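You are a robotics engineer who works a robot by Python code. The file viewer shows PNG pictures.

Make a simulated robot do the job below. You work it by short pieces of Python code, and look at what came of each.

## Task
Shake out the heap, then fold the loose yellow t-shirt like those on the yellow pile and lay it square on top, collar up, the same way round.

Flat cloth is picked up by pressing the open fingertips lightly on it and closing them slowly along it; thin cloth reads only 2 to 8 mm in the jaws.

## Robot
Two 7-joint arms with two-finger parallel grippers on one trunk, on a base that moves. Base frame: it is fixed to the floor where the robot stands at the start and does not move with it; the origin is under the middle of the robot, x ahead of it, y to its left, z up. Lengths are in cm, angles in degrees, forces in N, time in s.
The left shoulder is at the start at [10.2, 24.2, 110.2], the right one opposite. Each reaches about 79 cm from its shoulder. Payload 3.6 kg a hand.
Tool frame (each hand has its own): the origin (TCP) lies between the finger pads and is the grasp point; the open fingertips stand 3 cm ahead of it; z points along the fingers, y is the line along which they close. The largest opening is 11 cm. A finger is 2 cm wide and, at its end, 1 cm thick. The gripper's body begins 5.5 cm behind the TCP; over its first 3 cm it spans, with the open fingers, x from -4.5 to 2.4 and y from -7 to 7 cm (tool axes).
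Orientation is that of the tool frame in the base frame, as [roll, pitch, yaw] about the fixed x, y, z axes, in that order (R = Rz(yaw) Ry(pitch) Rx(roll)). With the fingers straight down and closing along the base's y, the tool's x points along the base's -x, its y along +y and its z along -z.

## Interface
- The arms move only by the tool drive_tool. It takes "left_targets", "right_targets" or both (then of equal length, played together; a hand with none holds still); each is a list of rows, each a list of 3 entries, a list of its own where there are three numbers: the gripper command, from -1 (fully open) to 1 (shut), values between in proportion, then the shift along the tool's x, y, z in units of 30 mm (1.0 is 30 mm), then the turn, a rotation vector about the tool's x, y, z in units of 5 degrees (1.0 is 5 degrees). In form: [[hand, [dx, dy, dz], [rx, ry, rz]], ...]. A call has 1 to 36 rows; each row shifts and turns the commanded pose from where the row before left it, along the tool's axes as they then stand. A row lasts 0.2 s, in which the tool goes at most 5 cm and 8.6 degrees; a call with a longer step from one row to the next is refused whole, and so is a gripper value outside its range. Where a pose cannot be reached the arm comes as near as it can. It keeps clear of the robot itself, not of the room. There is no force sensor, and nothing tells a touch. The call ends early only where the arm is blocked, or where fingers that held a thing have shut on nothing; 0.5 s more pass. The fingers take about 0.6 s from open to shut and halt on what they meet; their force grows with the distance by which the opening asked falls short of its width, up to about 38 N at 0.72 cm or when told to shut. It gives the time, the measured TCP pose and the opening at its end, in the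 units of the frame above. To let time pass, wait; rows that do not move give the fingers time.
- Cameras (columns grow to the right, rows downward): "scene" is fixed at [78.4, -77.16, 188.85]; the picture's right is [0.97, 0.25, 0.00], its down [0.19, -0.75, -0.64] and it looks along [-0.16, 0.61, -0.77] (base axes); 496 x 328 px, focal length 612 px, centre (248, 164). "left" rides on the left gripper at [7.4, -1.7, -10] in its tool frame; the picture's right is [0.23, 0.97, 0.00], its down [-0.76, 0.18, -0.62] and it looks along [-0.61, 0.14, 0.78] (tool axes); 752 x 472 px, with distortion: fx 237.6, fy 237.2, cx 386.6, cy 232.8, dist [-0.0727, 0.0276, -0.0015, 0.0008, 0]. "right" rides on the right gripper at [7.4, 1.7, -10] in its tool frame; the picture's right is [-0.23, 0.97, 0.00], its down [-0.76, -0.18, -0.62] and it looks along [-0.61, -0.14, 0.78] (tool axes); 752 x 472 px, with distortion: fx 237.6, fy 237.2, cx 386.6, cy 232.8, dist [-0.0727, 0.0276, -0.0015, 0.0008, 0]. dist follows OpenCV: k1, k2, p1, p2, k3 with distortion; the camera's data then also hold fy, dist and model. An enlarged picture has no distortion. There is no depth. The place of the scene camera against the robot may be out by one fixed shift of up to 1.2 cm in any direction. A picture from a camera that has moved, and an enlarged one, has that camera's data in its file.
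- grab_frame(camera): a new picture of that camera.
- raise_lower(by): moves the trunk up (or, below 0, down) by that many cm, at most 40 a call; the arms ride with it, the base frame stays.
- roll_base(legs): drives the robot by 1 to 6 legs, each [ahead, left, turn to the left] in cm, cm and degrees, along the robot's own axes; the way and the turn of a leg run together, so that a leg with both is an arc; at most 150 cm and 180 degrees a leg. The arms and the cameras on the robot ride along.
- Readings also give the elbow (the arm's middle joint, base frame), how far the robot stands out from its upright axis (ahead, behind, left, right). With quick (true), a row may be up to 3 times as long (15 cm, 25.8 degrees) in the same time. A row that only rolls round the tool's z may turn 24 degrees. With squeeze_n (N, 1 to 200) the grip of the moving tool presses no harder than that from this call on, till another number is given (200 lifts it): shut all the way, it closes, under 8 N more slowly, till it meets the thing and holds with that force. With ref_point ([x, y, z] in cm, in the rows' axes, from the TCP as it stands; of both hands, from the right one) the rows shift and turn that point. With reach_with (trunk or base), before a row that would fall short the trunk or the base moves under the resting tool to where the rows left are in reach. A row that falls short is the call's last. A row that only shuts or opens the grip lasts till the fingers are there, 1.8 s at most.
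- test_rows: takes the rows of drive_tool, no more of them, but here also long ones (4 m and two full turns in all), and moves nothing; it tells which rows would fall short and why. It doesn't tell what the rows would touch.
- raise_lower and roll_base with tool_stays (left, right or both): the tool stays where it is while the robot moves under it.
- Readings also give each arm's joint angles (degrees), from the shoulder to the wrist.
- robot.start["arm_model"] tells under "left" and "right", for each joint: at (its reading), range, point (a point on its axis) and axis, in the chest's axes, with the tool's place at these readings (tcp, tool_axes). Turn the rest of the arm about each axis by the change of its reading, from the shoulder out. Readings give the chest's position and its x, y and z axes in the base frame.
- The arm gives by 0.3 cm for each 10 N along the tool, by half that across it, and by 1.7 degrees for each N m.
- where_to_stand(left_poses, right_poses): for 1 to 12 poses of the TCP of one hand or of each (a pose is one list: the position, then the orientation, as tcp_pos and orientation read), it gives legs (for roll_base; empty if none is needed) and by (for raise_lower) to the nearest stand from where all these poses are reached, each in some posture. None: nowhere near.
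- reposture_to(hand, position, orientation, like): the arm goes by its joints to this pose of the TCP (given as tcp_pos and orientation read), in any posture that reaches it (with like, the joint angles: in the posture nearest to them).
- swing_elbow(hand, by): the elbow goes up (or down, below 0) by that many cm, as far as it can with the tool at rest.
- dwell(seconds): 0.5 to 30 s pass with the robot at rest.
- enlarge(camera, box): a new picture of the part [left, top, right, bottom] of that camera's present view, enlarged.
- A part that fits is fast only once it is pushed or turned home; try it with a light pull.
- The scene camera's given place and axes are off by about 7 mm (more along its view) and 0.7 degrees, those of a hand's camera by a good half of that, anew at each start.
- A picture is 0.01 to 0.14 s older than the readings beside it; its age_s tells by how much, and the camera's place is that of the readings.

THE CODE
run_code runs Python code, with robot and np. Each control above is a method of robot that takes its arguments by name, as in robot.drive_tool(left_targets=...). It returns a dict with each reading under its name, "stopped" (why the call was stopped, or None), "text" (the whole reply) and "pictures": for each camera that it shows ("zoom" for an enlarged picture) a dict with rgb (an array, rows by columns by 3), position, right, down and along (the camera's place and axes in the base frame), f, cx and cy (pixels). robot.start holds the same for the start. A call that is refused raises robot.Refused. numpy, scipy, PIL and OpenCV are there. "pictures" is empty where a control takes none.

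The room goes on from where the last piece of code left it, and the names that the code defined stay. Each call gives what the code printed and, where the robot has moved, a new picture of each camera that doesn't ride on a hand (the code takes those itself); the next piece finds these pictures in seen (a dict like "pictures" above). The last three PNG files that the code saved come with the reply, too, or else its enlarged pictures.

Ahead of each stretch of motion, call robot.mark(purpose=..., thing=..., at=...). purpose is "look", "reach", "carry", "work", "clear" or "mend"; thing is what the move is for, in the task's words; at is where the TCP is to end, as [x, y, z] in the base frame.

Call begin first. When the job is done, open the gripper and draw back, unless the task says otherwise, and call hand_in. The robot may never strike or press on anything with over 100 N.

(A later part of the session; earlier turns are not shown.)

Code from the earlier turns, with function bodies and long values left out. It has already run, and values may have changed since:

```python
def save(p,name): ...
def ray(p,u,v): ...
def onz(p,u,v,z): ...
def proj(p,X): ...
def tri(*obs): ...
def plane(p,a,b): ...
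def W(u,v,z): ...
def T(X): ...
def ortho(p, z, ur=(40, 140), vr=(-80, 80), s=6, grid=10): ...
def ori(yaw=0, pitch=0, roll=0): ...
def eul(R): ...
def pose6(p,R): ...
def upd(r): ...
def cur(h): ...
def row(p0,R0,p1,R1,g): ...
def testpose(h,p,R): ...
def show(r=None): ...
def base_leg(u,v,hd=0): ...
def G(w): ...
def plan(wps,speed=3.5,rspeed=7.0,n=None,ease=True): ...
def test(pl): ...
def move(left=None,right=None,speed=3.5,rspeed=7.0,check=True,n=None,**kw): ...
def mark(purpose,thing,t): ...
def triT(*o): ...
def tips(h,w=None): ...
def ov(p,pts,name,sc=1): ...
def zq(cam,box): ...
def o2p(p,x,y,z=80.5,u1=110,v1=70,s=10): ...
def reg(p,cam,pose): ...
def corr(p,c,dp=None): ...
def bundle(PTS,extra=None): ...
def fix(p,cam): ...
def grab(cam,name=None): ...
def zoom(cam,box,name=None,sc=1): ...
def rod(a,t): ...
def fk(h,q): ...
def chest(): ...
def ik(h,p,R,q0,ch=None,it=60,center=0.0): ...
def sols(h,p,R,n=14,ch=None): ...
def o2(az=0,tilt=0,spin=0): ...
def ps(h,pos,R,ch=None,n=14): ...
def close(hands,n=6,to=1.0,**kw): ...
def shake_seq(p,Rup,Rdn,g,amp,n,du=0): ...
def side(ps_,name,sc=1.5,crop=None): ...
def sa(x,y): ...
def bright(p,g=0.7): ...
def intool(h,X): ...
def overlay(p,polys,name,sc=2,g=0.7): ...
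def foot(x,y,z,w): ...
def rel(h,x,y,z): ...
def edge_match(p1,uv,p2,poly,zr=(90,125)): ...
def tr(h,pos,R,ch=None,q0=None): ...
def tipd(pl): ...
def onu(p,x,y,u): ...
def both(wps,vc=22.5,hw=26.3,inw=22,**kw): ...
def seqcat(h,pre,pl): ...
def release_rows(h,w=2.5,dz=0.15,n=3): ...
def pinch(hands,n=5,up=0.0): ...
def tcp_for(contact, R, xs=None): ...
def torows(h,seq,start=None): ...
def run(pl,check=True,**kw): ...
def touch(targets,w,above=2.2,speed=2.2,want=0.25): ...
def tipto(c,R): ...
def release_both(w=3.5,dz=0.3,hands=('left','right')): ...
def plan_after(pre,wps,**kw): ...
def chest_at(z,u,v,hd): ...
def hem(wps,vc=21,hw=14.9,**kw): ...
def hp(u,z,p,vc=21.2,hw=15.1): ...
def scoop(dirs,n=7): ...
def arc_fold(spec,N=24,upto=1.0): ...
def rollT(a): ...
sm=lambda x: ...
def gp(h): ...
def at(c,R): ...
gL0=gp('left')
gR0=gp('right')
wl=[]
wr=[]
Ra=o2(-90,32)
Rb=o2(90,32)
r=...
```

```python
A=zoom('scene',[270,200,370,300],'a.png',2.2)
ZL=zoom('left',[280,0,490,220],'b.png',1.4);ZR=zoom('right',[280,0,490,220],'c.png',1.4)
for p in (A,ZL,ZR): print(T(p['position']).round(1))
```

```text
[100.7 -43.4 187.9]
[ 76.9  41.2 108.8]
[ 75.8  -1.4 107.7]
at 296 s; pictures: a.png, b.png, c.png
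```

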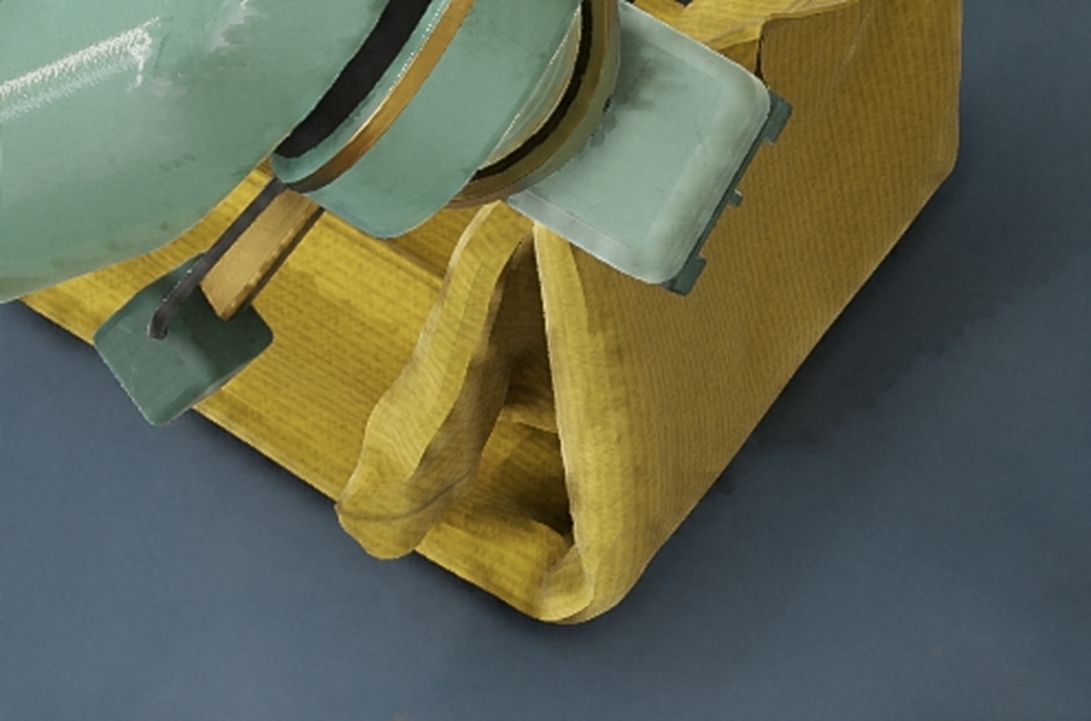

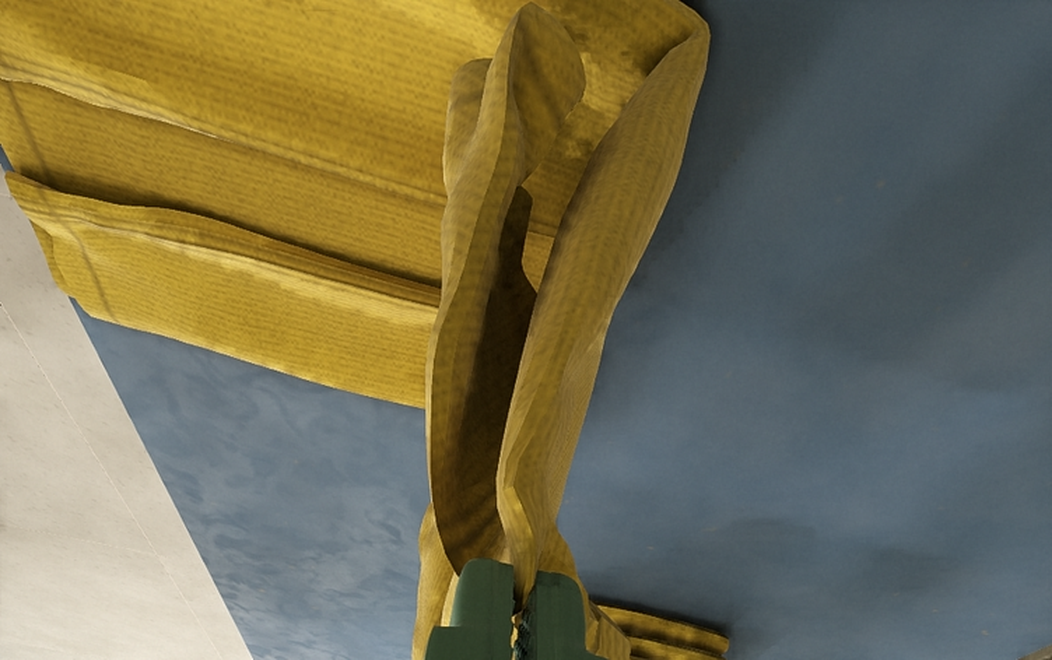

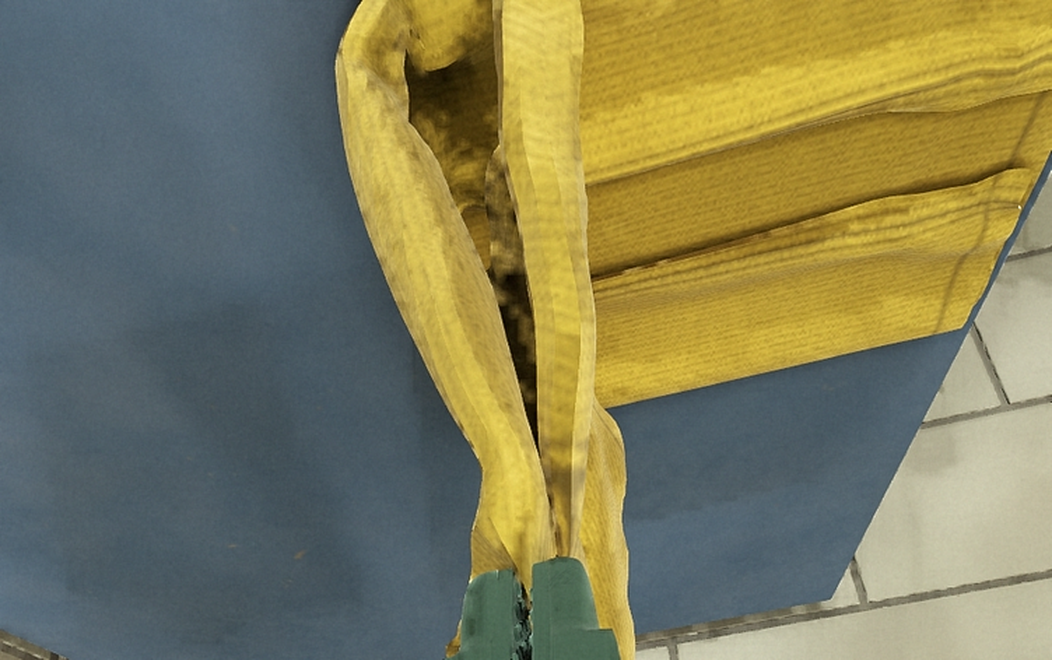

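```python
def onu(p,x,y,u):
    o,d=ray(p,x,y);o=T(o);d=T(d);return (o+d*(u-o[0])/d[0]).round(1)
def onv(p,x,y,v):
    o,d=ray(p,x,y);o=T(o);d=T(d);return (o+d*(v-o[1])/d[1]).round(1)
for (x,y) in ((385,555),(338,505),(375,410),(440,290),(495,205),(575,620),(540,230),(955,165)):
    print((x,y),[onv(A,x/2.2,y/2.2,v).tolist() for v in (4,6,8,10,12)] if x<900 else onv(A,x/2.2,y/2.2,29.8))
for (x,y) in ((540,2),(585,200),(590,330),(500,5)):
    print('R',(x,y),[onv(ZR,x/1.4,y/1.4,v).tolist() for v in (4,6,8,10)])
for (x,y) in ((530,5),(470,62),(430,350),(705,30)):
    print('L',(x,y),[onv(ZL,x/1.4,y/1.4,v).tolist() for v in (34,32,30,28)])
ortho(A,85,ur=(66,90),vr=(0,32),s=24,grid=2).save('a.png')
```

```text
(385, 555) [[77.8, 4.0, 91.8], [76.9, 6.0, 87.8], [75.9, 8.0, 83.7], [74.9, 10.0, 79.7], [74.0, 12.0, 75.6]]
(338, 505) [[76.4, 4.0, 92.8], [75.4, 6.0, 88.8], [74.3, 8.0, 84.7], [73.3, 10.0, 80.7], [72.3, 12.0, 76.7]]
(375, 410) [[77.0, 4.0, 98.0], [76.0, 6.0, 94.2], [75.0, 8.0, 90.4], [74.0, 10.0, 86.6], [73.0, 12.0, 82.8]]
(440, 290) [[78.2, 4.0, 104.4], [77.3, 6.0, 100.9], [76.3, 8.0, 97.4], [75.4, 10.0, 93.8], [74.4, 12.0, 90.3]]
(495, 205) [[79.2, 4.0, 108.8], [78.3, 6.0, 105.4], [77.4, 8.0, 102.1], [76.5, 10.0, 98.7], [75.6, 12.0, 95.4]]
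(575, 620) [[82.9, 4.0, 94.3], [82.2, 6.0, 90.4], [81.4, 8.0, 86.4], [80.7, 10.0, 82.5], [79.9, 12.0, 78.5]]
(540, 230) [[80.3, 4.0, 108.8], [79.4, 6.0, 105.5], [78.6, 8.0, 102.1], [77.7, 10.0, 98.8], [76.9, 12.0, 95.4]]
(955, 165) [81.6 29.8 80.8]
R (540, 2) [[75.4, 4.0, 96.5], [75.2, 6.0, 92.4], [75.1, 8.0, 88.2], [74.9, 10.0, 84.1]]
R (585, 200) [[75.3, 4.0, 100.2], [75.2, 6.0, 97.4], [75.0, 8.0, 94.6], [74.8, 10.0, 91.8]]
R (590, 330) [[75.6, 4.0, 102.0], [75.5, 6.0, 99.9], [75.4, 8.0, 97.8], [75.3, 10.0, 95.7]]
R (500, 5) [[75.9, 4.0, 96.3], [75.9, 6.0, 92.1], [75.9, 8.0, 87.9], [76.0, 10.0, 83.7]]
L (530, 5) [[76.5, 34.0, 93.2], [76.4, 32.0, 88.8], [76.3, 30.0, 84.4], [76.2, 28.0, 80.0]]
L (470, 62) [[75.8, 34.0, 95.2], [75.4, 32.0, 91.4], [75.1, 30.0, 87.6], [74.8, 28.0, 83.8]]
L (430, 350) [[76.1, 34.0, 101.5], [75.9, 32.0, 99.4], [75.7, 30.0, 97.4], [75.4, 28.0, 95.3]]
L (705, 30) [[79.8, 34.0, 92.2], [80.7, 32.0, 87.5], [81.5, 30.0, 82.8], [82.3, 28.0, 78.2]]
at 296 s; pictures: a.png
```

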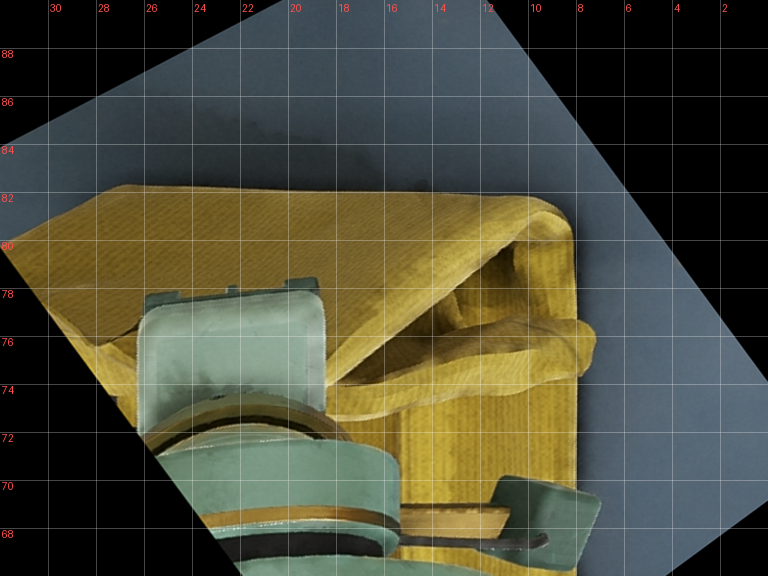

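```python
gL=gp('left');gR=gp('right');print(gL,gR)
mark('mend','right sleeve of the yellow t-shirt, swung back inside the fold',(77.4,18,102.6))
r=move(right=[(at(gR+[-0.3,8.3,-0.7],Rb),Rb,1.0)],speed=1.8);show()
A=zoom('scene',[260,180,400,310],'a.png',2.2)
Ll=grab('left','b.png');Rr=grab('right','c.png')
```

```text
[ 78.38795982  28.0863798  101.92989777] [ 77.38925748  11.40105868 101.28748636]
left T [ 78.4  29.5 104.1] fing [-0.   -0.53 -0.85] y [ 1.   -0.01  0.  ] w 0.3 elb [ 52.  47. 112.] q [98.4, 36.0, -64.6, 60.5, 145.0, -117.4, -23.8]
right T [ 77.1  18.3 102.7] fing [-0.    0.53 -0.85] y [-1. -0. -0.] w 0.23 elb [ 56.  -9. 110.] q [94.5, -11.9, -47.9, 42.0, 106.5, -106.5, -8.2]
t 297.7 base [16.   5.5] 1.2 out [69.0, 31.0, 48.0, 30.0] chest [ 23.5   5.8 112.6] [-23.9, 52.4] stopped None
at 298 s; pictures: scene, a.png, b.png, c.png
```

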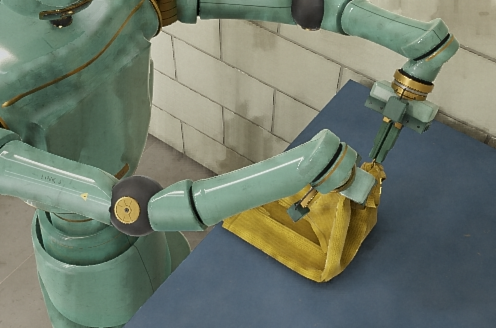

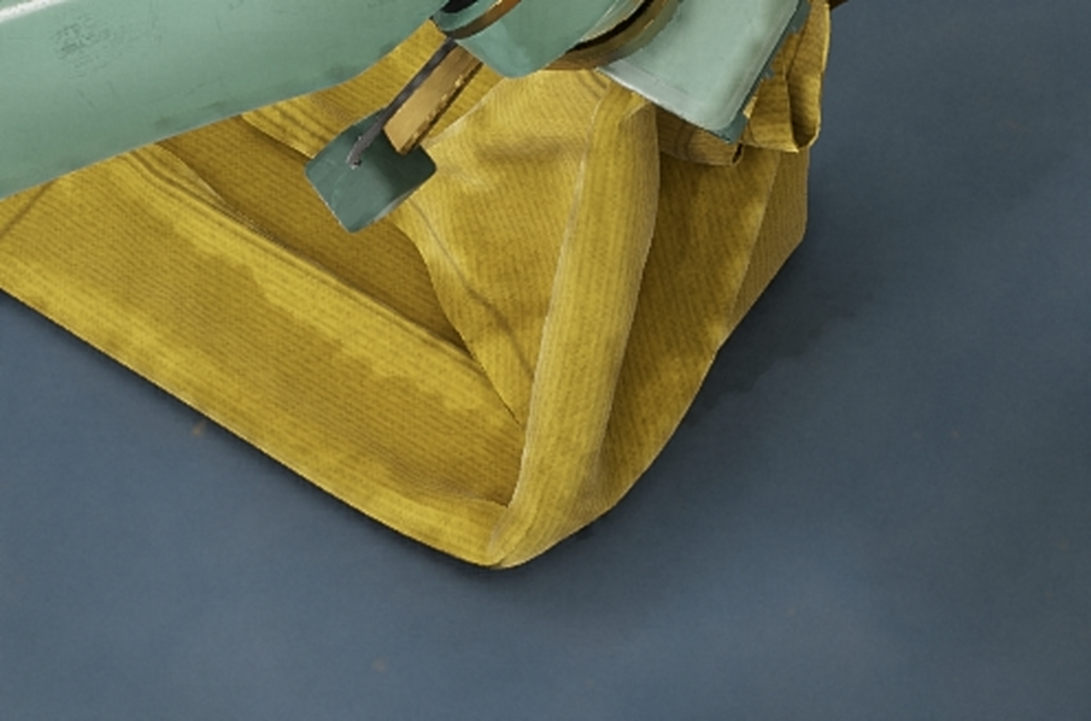

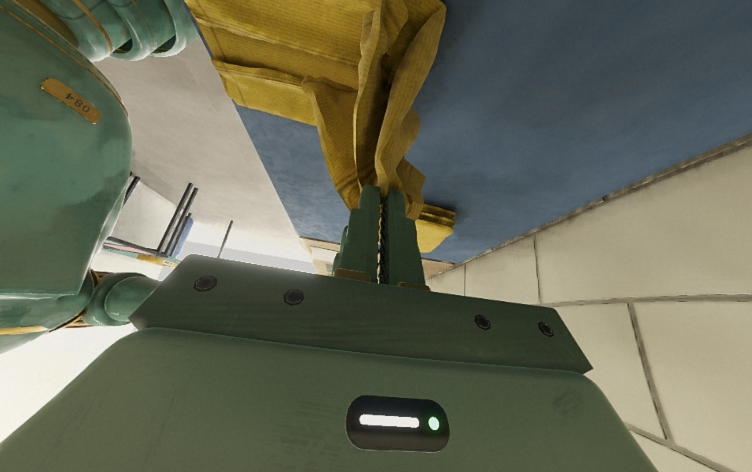

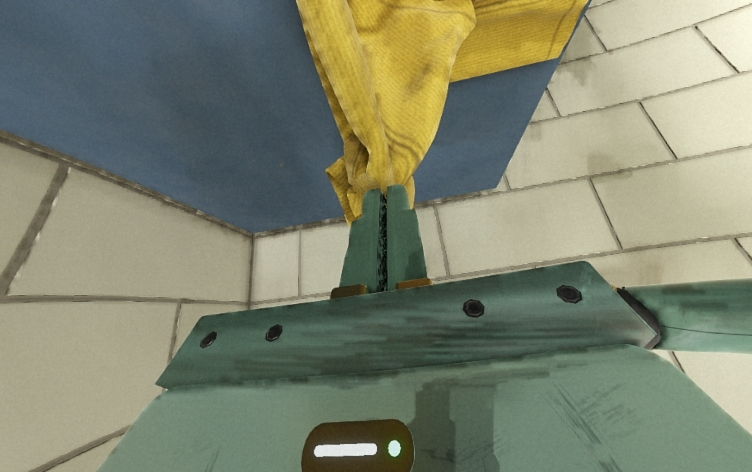

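```python
print('left cam tip of right sleeve',[onv(Ll,304,80,v).tolist() for v in (14,16,18,20,22)])
print('right cam',[onv(Rr,474,5,v).tolist() for v in (14,16,18,20,22)])
print('scene',[onv(A,395/2.2,210/2.2,v).tolist() for v in (14,16,18,20,22)])
print('scene cuff low',[onv(A,520/2.2,425/2.2,v).tolist() for v in (14,16,18,20,22)])
print('fold right end',T(onz(A,497/2.2,567/2.2,80.6)).round(1),'left end',T(onz(A,805/2.2,230/2.2,80.8)).round(1))
ZL=zoom('left',[280,0,490,220],'b.png',1.4);ZR=zoom('right',[280,0,520,220],'c.png',1.4)
B=zoom('scene',[200,130,496,328]);ortho(B,80.7,ur=(50,95),vr=(0,40),s=18,grid=5).save('a.png')
```

```text
left cam tip of right sleeve [[65.8, 14.0, 76.4], [66.6, 16.0, 78.8], [67.4, 18.0, 81.2], [68.2, 20.0, 83.5], [69.1, 22.0, 85.9]]
right cam [[71.3, 14.0, 94.6], [70.2, 16.0, 91.1], [69.0, 18.0, 87.6], [67.8, 20.0, 84.1], [66.7, 22.0, 80.6]]
scene [[72.3, 14.0, 93.4], [71.3, 16.0, 90.1], [70.3, 18.0, 86.9], [69.3, 20.0, 83.6], [68.3, 22.0, 80.3]]
scene cuff low [[78.2, 14.0, 85.3], [77.4, 16.0, 81.8], [76.6, 18.0, 78.2], [75.8, 20.0, 74.6], [75.0, 22.0, 71.0]]
fold right end [79.5 11.3 80.6] left end [81.4 30.1 80.8]
at 299 s; pictures: b.png, c.png, a.png
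```

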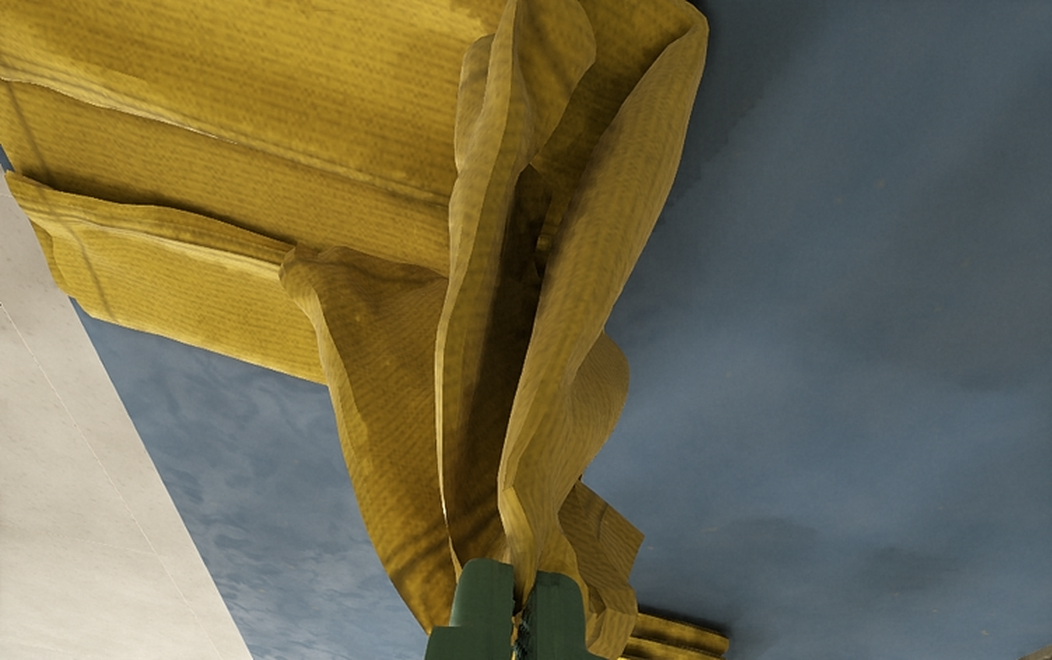

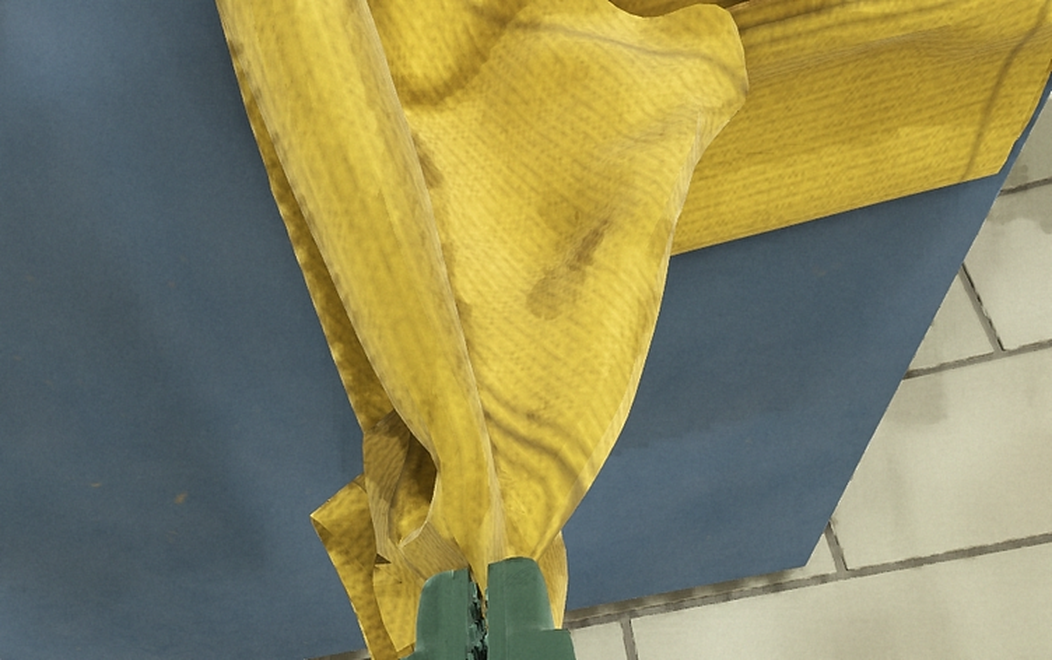

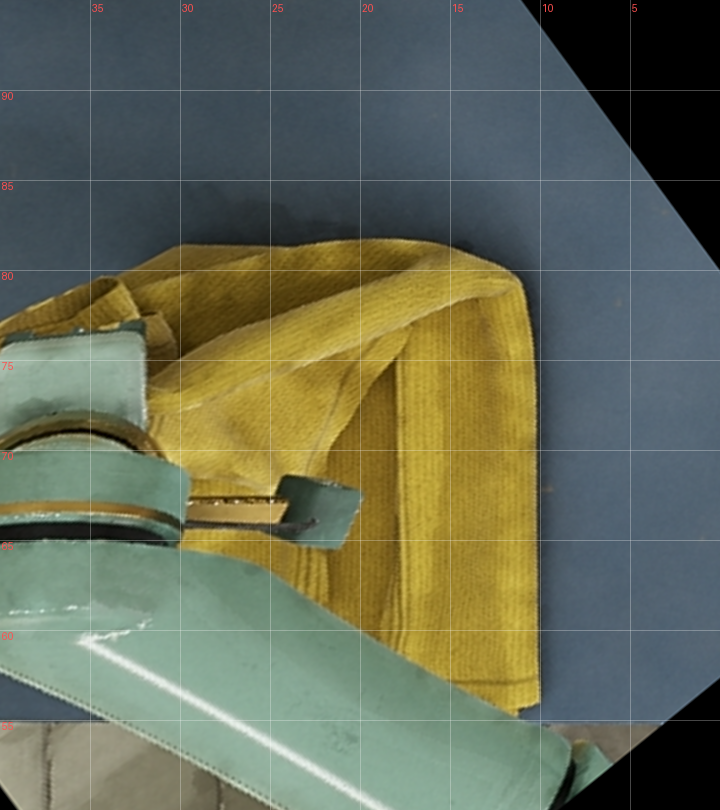

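```python
mark('mend','left sleeve of the yellow t-shirt, swung back inside the fold',(77.8,23,103.5))
r=move(right=[(at((72,19.3,97.0),Rb),Rb,1.0),(at((70.5,12.5,95.7),Rb),Rb,1.0)],left=[(at((78.0,28.0,101.9),Ra),Ra,1.0),(at((77.6,21.5,101.4),Ra),Ra,1.0)],speed=1.9);show()
A=zoom('scene',[240,160,400,310],'a.png',2.2)
ZL=zoom('left',[260,0,500,220],'b.png',1.4);ZR=zoom('right',[260,0,520,220],'c.png',1.4)
```

```text
left T [ 77.6  22.8 103.6] fing [-0.   -0.53 -0.85] y [ 1. -0. -0.] w 0.3 elb [ 53.  45. 111.] q [97.1, 32.2, -65.0, 67.5, 140.0, -110.6, -18.2]
right T [70.6 11.1 98. ] fing [-0.    0.53 -0.85] y [-1. -0. -0.] w 0.23 elb [ 55. -20. 102.] q [79.3, 8.5, -52.1, 83.1, 110.5, -109.2, 8.8]
t 301.4 base [16.   5.5] 1.2 out [68.0, 31.0, 46.0, 34.0] chest [ 23.5   5.8 112.6] [-23.9, 52.4] stopped None
at 302 s; pictures: scene, a.png, b.png, c.png
```

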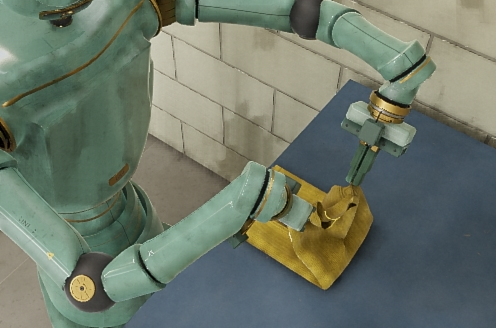

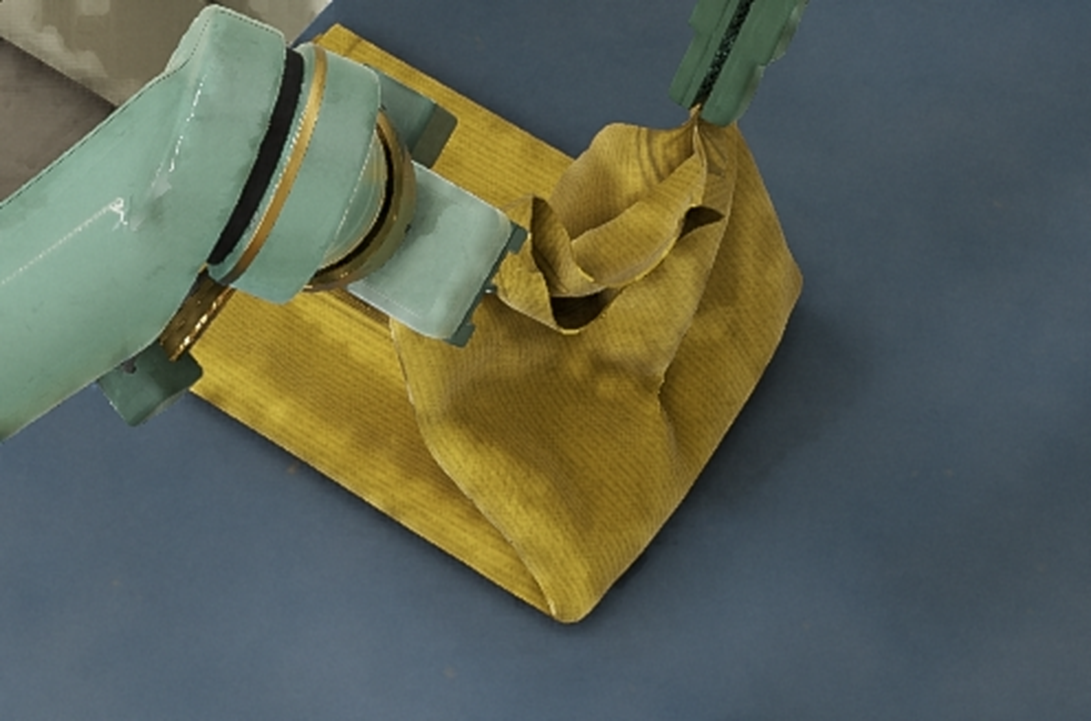

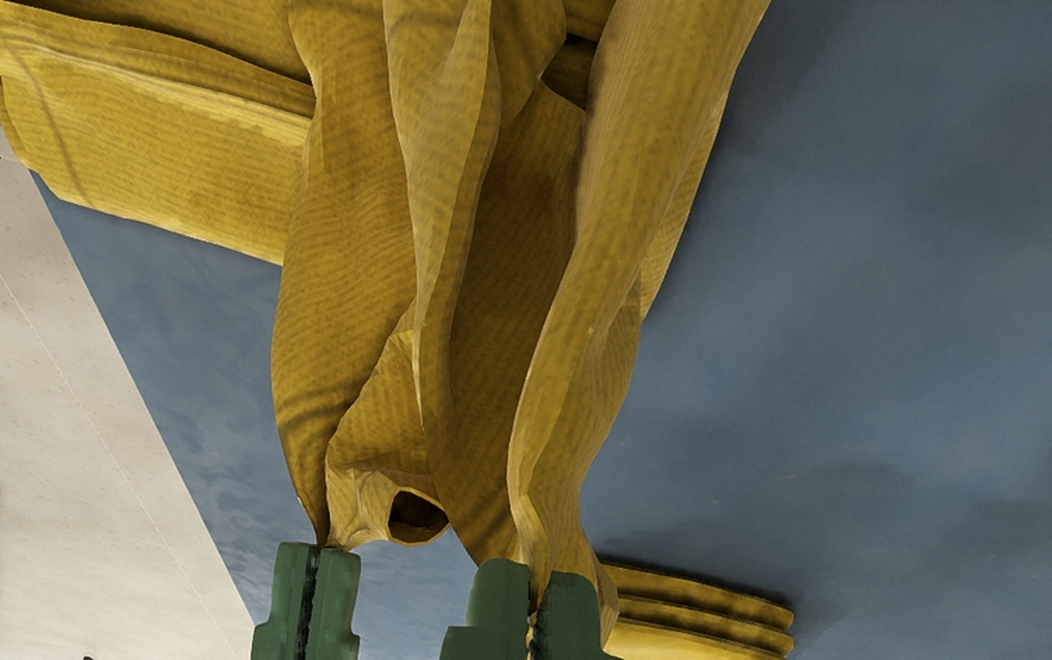

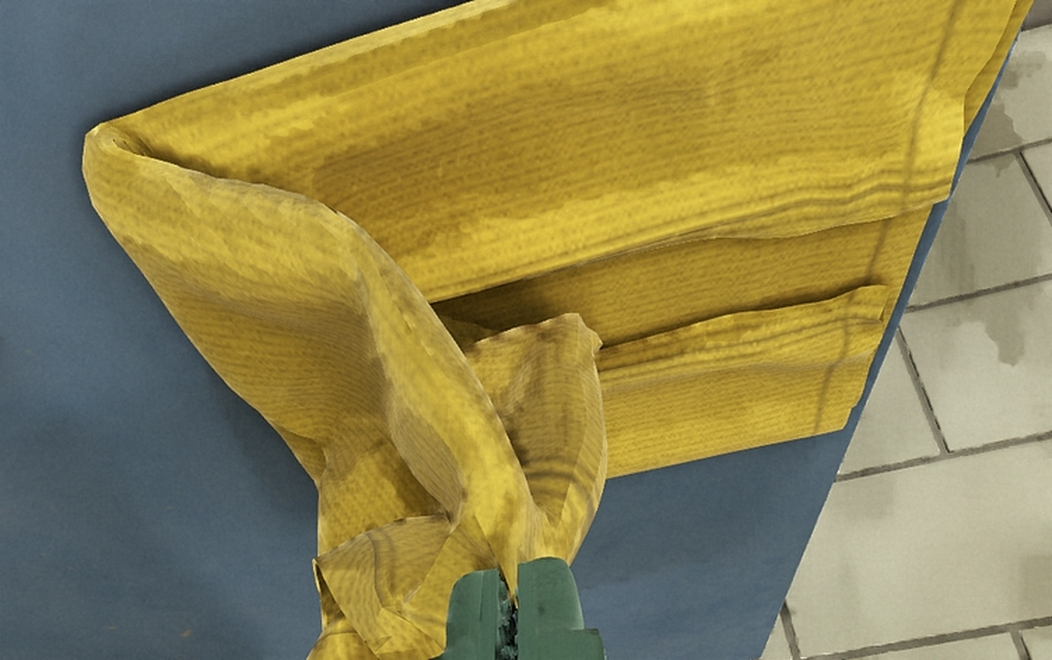

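```python
mark('work','collar half of the yellow t-shirt, folded onto the hem half',(58,29,85))
r=move(right=[(at((69.5,12.3,96.2),Rb),Rb,1.0),(at((67.3,12.0,96.0),Rb),Rb,1.0)],left=[(at((73.3,20.6,99.8),Ra),Ra,1.0),(at((68.8,22.0,96.6),Ra),Ra,1.0)],speed=1.9);show()
A=zoom('scene',[220,150,400,310],'a.png',2.2)
Ll=grab('left','b.png');ZR=zoom('right',[220,0,560,220],'c.png',1.4)
```

```text
left T [68.9 23.4 98.8] fing [ 0.   -0.53 -0.85] y [1. 0. 0.] w 0.3 elb [ 47.  51. 107.] q [86.7, 47.2, -63.6, 97.8, 133.4, -99.1, -11.8]
right T [67.2 10.6 98.2] fing [-0.    0.53 -0.85] y [-1. -0. -0.] w 0.23 elb [ 55. -22. 101.] q [78.2, 12.2, -53.8, 93.1, 111.6, -108.9, 15.4]
t 304.5 base [16.   5.5] 1.2 out [59.0, 31.0, 53.0, 36.0] chest [ 23.5   5.8 112.6] [-23.9, 52.4] stopped None
at 305 s; pictures: scene, a.png, b.png, c.png
```

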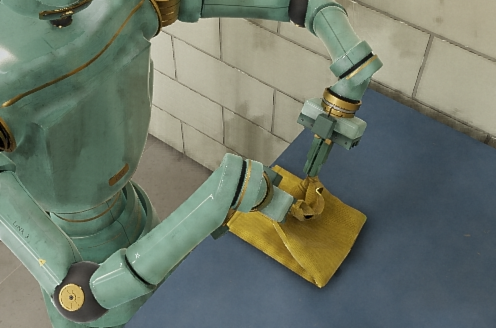

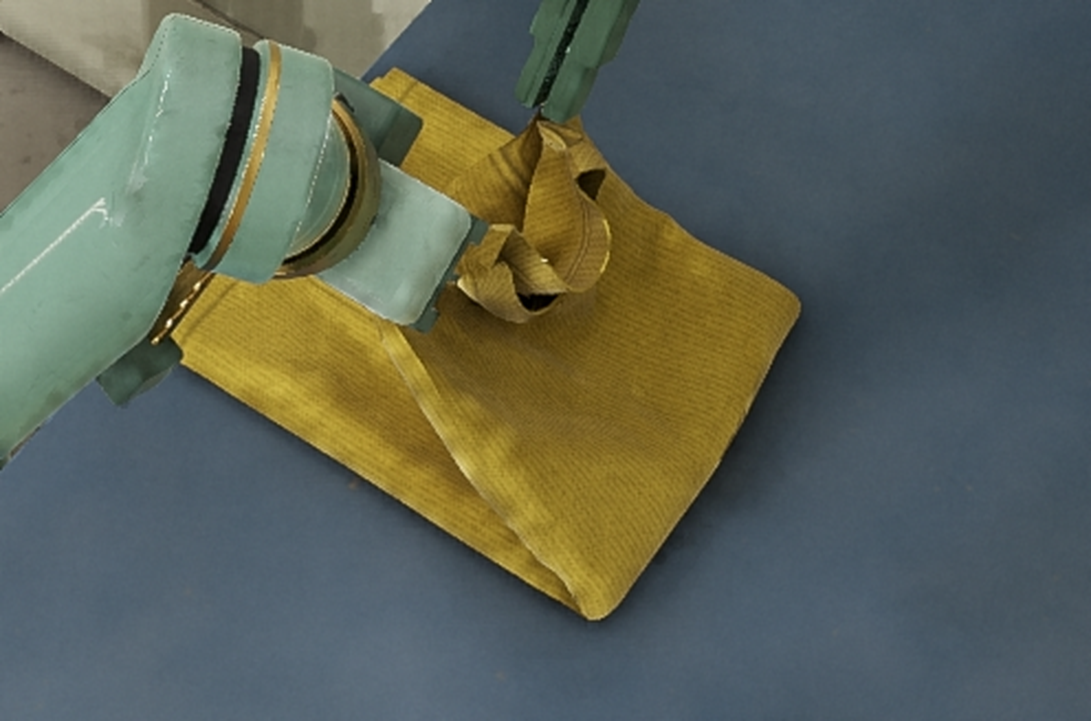

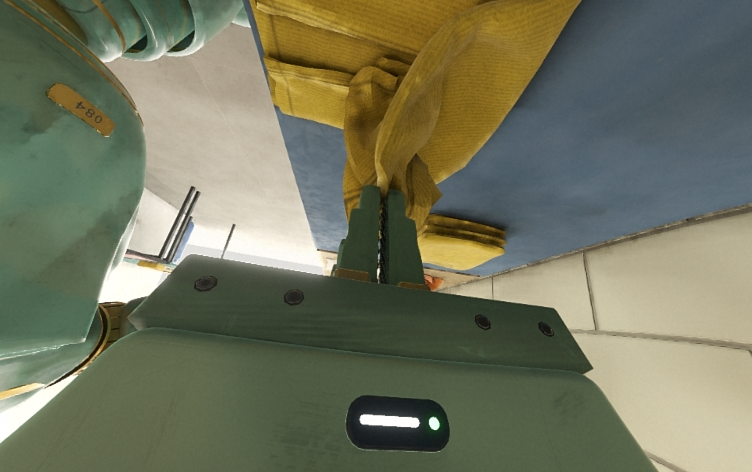

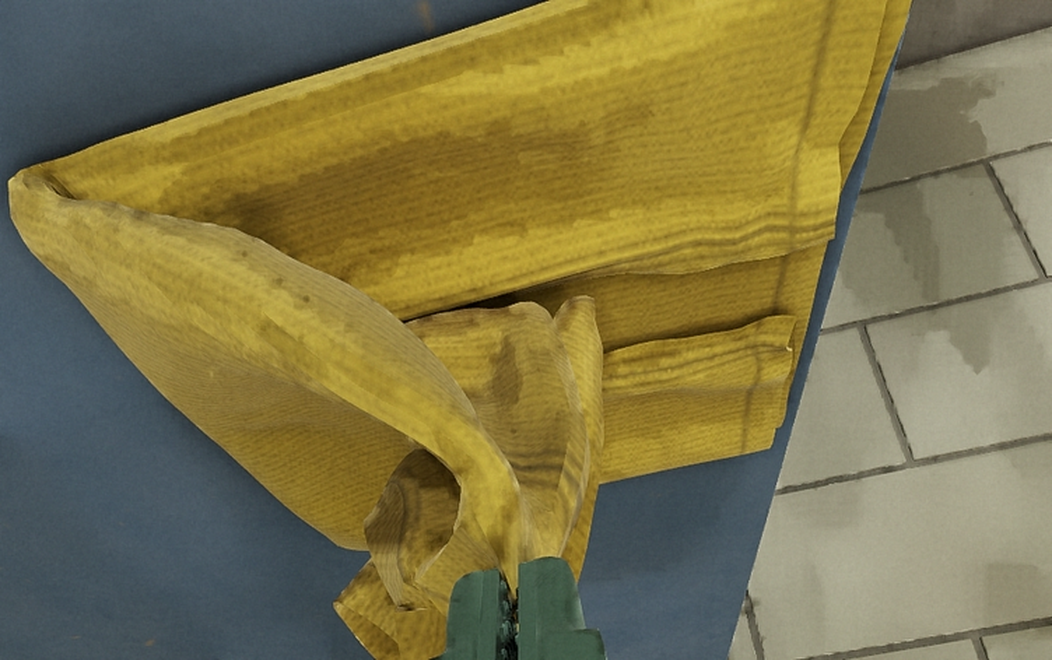

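```python
print('fold right end',T(onz(A,597/2.2,618/2.2,80.8)).round(1),'left end',T(onz(A,800/2.2,305/2.2,81)).round(1))
Ra2=o2(-95,28);Rb2=o2(95,28)
r=move(right=[(at((64.4,11.5,93.8),Rb),Rb,1.0),(at((60.4,11.4,88.6),Rb2),Rb2,1.0)],left=[(at((65.3,27.4,94.4),Ra),Ra,1.0),(at((61.0,28.2,89.2),Ra2),Ra2,1.0)],speed=1.9);show()
A=zoom('scene',[200,150,400,310],'a.png',2.2)
Ll=grab('left','b.png');Rr=grab('right','c.png')
```

```text
fold right end [80.1 10.3 80.8] left end [79.2 29.5 81. ]
left T [61.  29.4 91.6] fing [-0.04 -0.47 -0.88] y [ 1.   -0.08 -0.  ] w 0.3 elb [ 40.  57. 106.] q [73.7, 63.0, -62.4, 113.5, 128.7, -93.8, -21.4]
right T [60.5 10.3 90.9] fing [-0.04  0.47 -0.88] y [-1.   -0.08  0.  ] w 0.23 elb [ 52. -24.  96.] q [68.5, 15.4, -59.4, 106.1, 105.0, -107.9, 17.7]
t 307.2 base [16.   5.5] 1.2 out [52.0, 31.0, 58.0, 37.0] chest [ 23.5   5.8 112.6] [-23.9, 52.4] stopped None
at 308 s; pictures: scene, a.png, b.png, c.png
```

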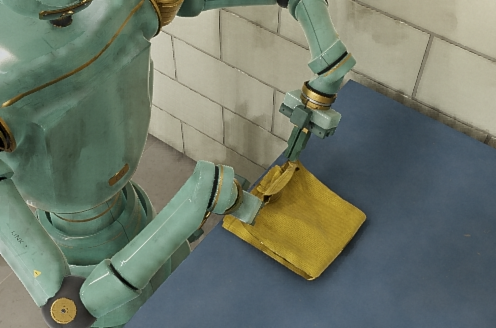

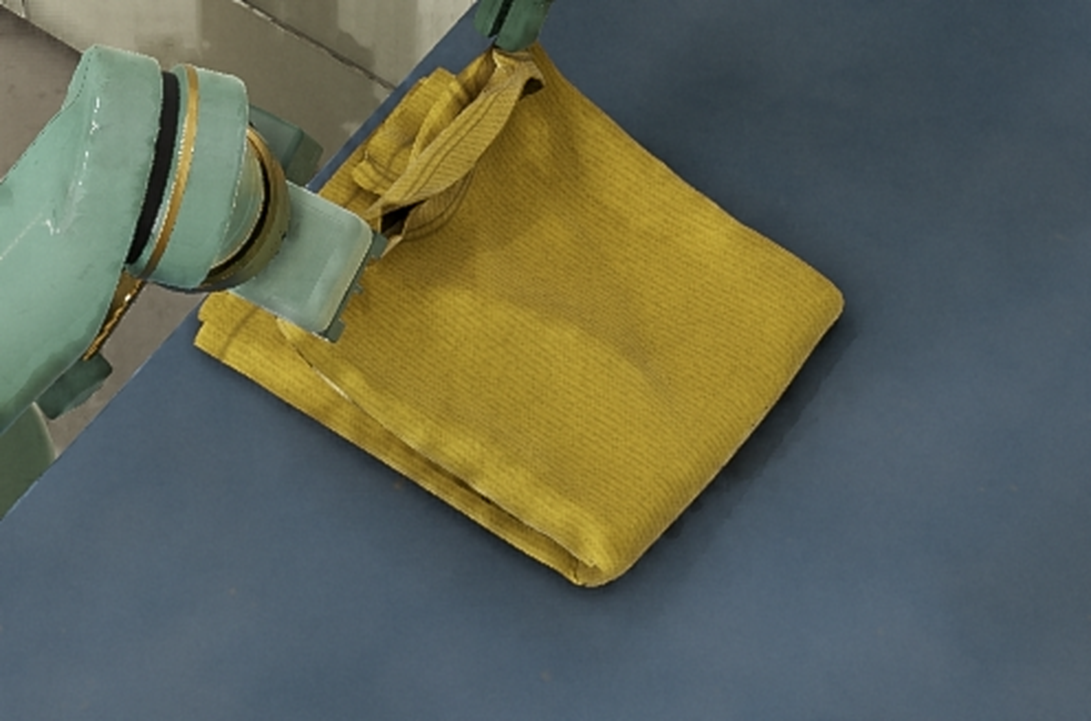

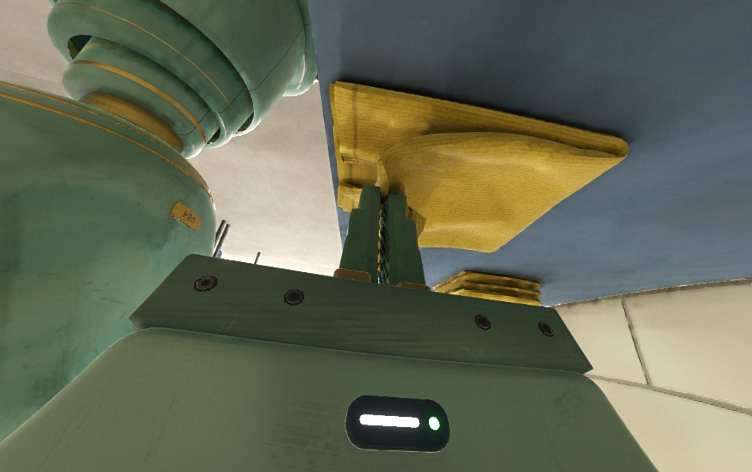

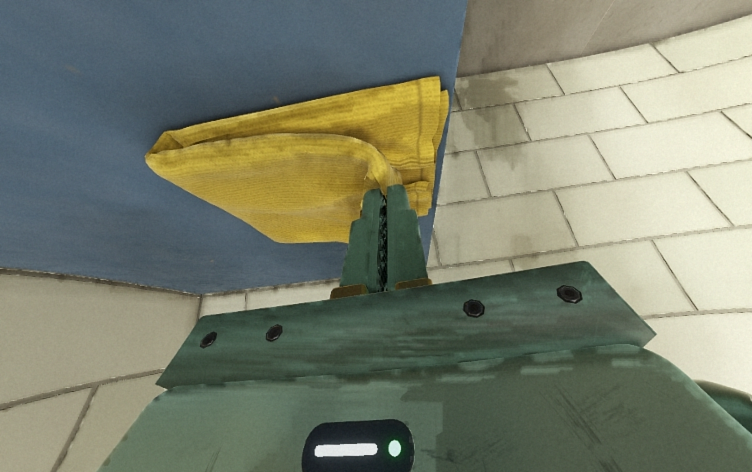

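```python
print('scene: fold right',T(onz(A,600/2.2,585/2.2,80.8)).round(1),'left',T(onz(A,845/2.2,300/2.2,81.5)).round(1),'hem r',T(onz(A,195/2.2,343/2.2,80.5)).round(1))
print('L cam: hem corner',T(onz(Ll,335,81,81.0)).round(1),T(onz(Ll,329,85,81.0)).round(1),'fold',T(onz(Ll,629,150,81.5)).round(1))
print('R cam: hem corner',T(onz(Rr,440,76,80.5)).round(1),T(onz(Rr,449,91,80.5)).round(1),'fold',T(onz(Rr,145,158,81.5)).round(1),T(onz(Rr,163,131,80.3)).round(1))
ortho(Ll,81,ur=(50,84),vr=(14,36),s=28,grid=2).save('a.png')
ortho(Rr,80.5,ur=(50,84),vr=(4,26),s=28,grid=2).save('b.png')
```

```text
scene: fold right [77.8 10.6 80.8] left [79.2 29.4 81.5] hem r [56.  10.2 80.5]
L cam: hem corner [56.5 29.9 81. ] [56.  29.5 81. ] fold [80.2 29.3 81.5]
R cam: hem corner [55.7  9.8 80.5] [54.9 11.  80.5] fold [78.8 10.8 81.5] [76.5  9.8 80.3]
at 308 s; pictures: a.png, b.png
```

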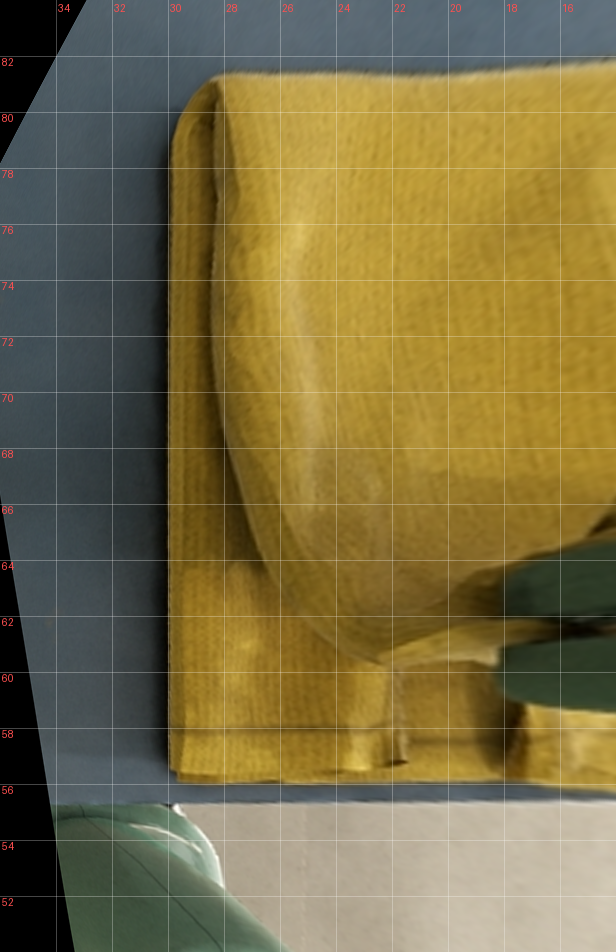

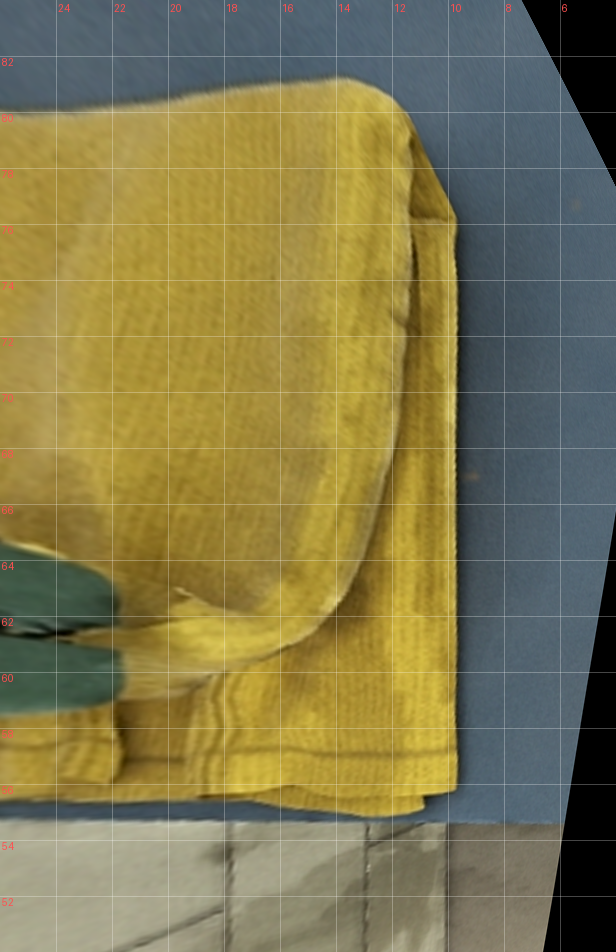

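```python
Ra3=o2(-100,18);Rb3=o2(100,18)
r=move(right=[(at((58.3,11.4,85.3),Rb3),Rb3,1.0),(at((57.5,11.5,82.5),Rb3),Rb3,1.0)],left=[(at((59.0,28.3,85.9),Ra3),Ra3,1.0),(at((58.2,28.3,83.0),Ra3),Ra3,1.0)],speed=1.7);show()
A=zoom('scene',[200,150,400,310],'a.png',2.2)
ZL=zoom('left',[250,90,650,300],'b.png',1.4);ZR=zoom('right',[110,90,510,300],'c.png',1.4)
```

```text
left T [58.3 29.1 85.5] fing [-0.05 -0.3  -0.95] y [ 0.98 -0.18  0.  ] w 0.3 elb [ 40.  56. 104.] q [69.0, 61.5, -67.2, 118.9, 114.9, -94.6, -19.5]
right T [57.7 10.7 85. ] fing [-0.05  0.3  -0.95] y [-0.99 -0.17  0.  ] w 0.23 elb [ 52. -22.  95.] q [66.8, 12.4, -68.2, 104.7, 100.7, -112.5, 18.9]
t 309.2 base [16.   5.5] 1.2 out [49.0, 31.0, 57.0, 34.0] chest [ 23.5   5.8 112.6] [-23.9, 52.4] stopped None
at 309 s; pictures: scene, a.png, b.png, c.png
```

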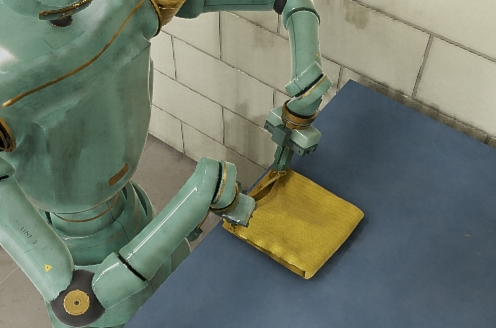

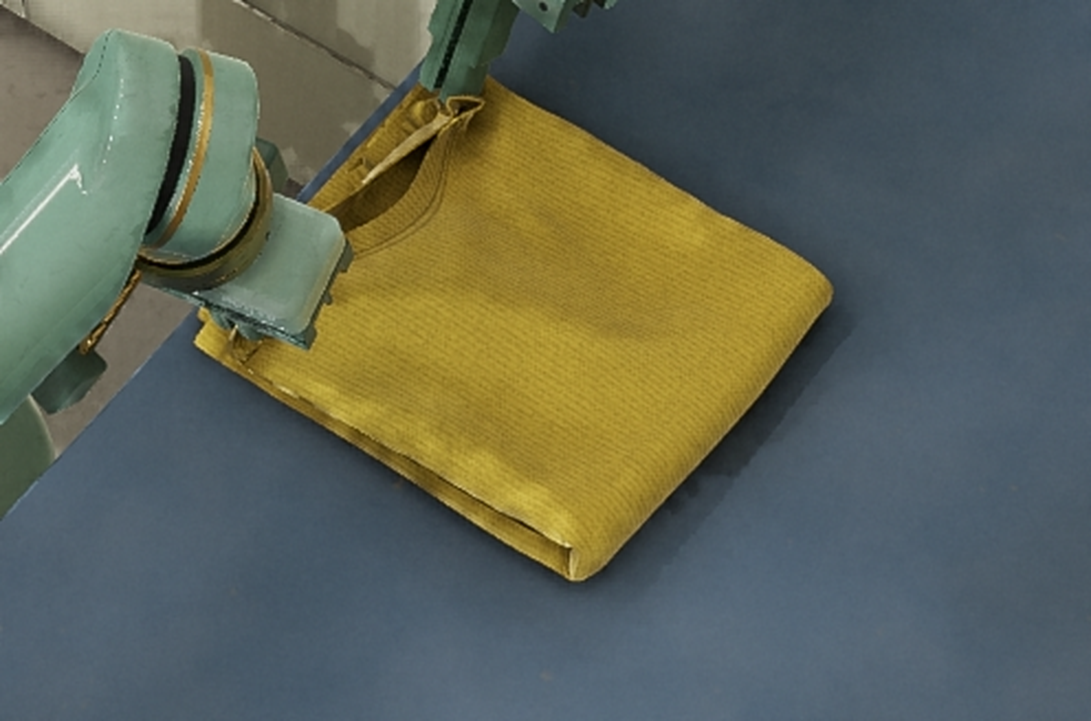

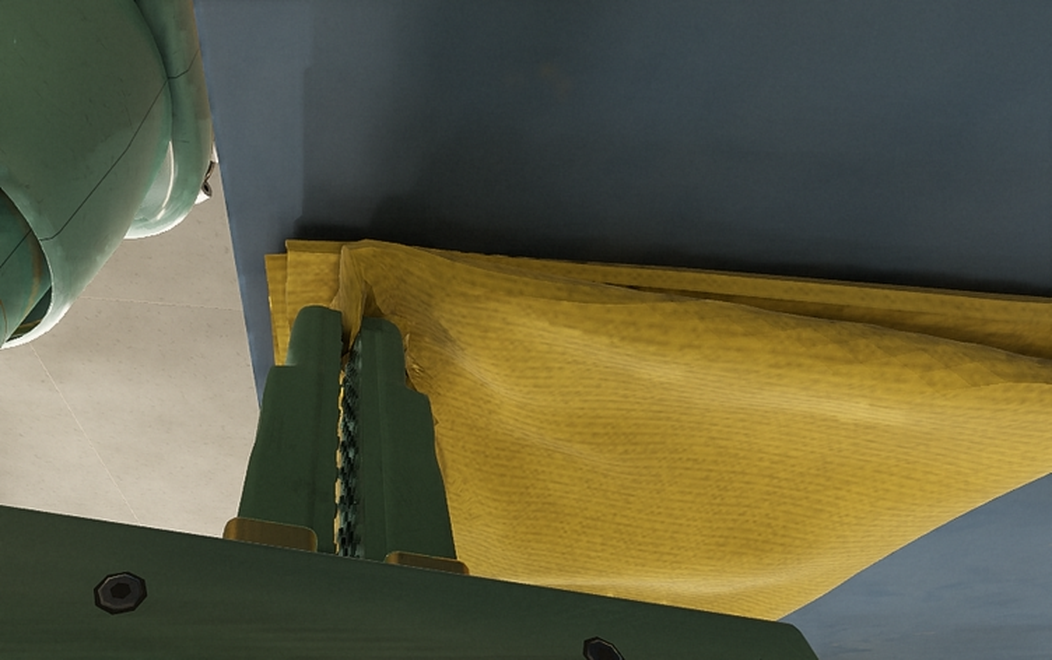

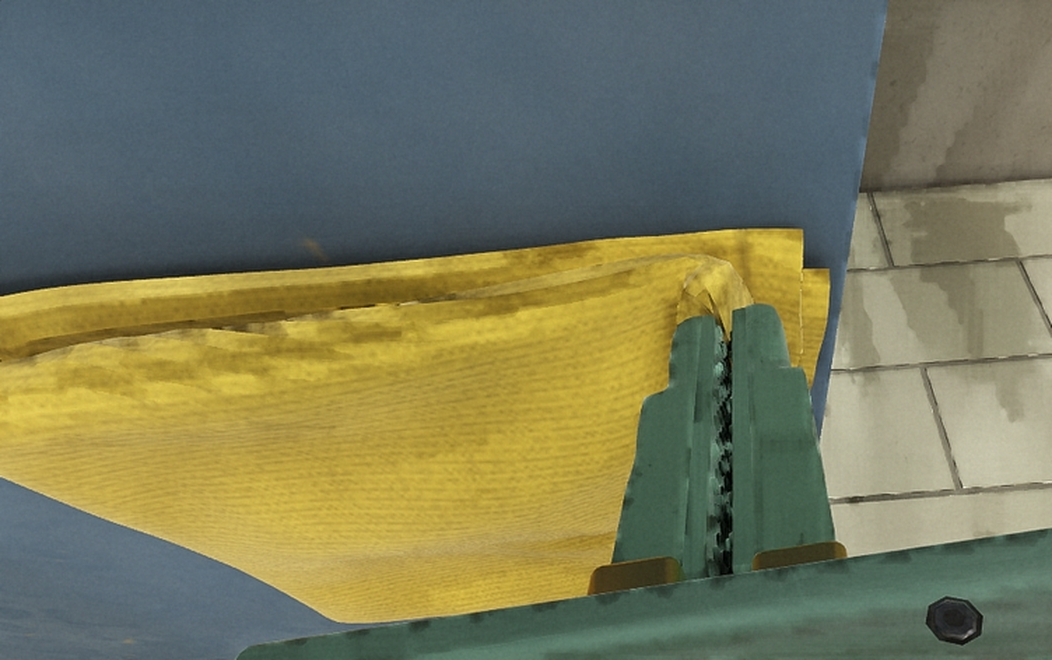

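```python
RL=cur('left')[1];RR=cur('right')[1]
pL=T(cur('left')[0]);pR=T(cur('right')[0])
pre={'left':[],'right':[]}
for i in range(3):
    k=(i+1)/3
    pre['left'].append((W(*(pL+np.array([-1.3,0.2,0.0])*k)),RL,G(0.4+2.6*k)))
    pre['right'].append((W(*(pR+np.array([-1.3,-0.2,0.0])*k)),RR,G(0.4+2.6*k)))
pl=plan_after(pre,{'left':[(tuple(pL+[-3.6,0.3,0.2]),RL,G(3.5)),(tuple(pL+[-4.2,-0.3,5.0]),o2(-92,15),G(6))],
                   'right':[(tuple(pR+[-3.6,-0.3,0.2]),RR,G(3.5)),(tuple(pR+[-4.2,0.8,5.0]),o2(92,10),G(6))]},speed=2.2)
mark('clear','collar of the yellow t-shirt',tuple(pL+[-4.2,-0.3,5.0]))
r=run(pl);show()
A=zoom('scene',[200,150,400,310],'a.png',2.2)
Ll=grab('left','b.png');Rr=grab('right','c.png')
```

```text
left T [54.1 28.8 90.5] fing [-0.01 -0.26 -0.97] y [ 1.   -0.03  0.  ] w 6.0 elb [ 38.  58. 107.] q [75.2, 66.9, -67.1, 132.6, 118.8, -99.0, 0.7]
right T [53.5 11.5 90. ] fing [ 0.    0.18 -0.98] y [-1.   -0.03 -0.01] w 6.03 elb [ 55. -20. 101.] q [80.0, 8.6, -76.4, 112.0, 111.9, -119.5, 47.4]
t 311.8 base [16.   5.5] 1.2 out [46.0, 31.0, 59.0, 32.0] chest [ 23.5   5.8 112.6] [-23.9, 52.4] stopped None
at 312 s; pictures: scene, a.png, b.png, c.png
```

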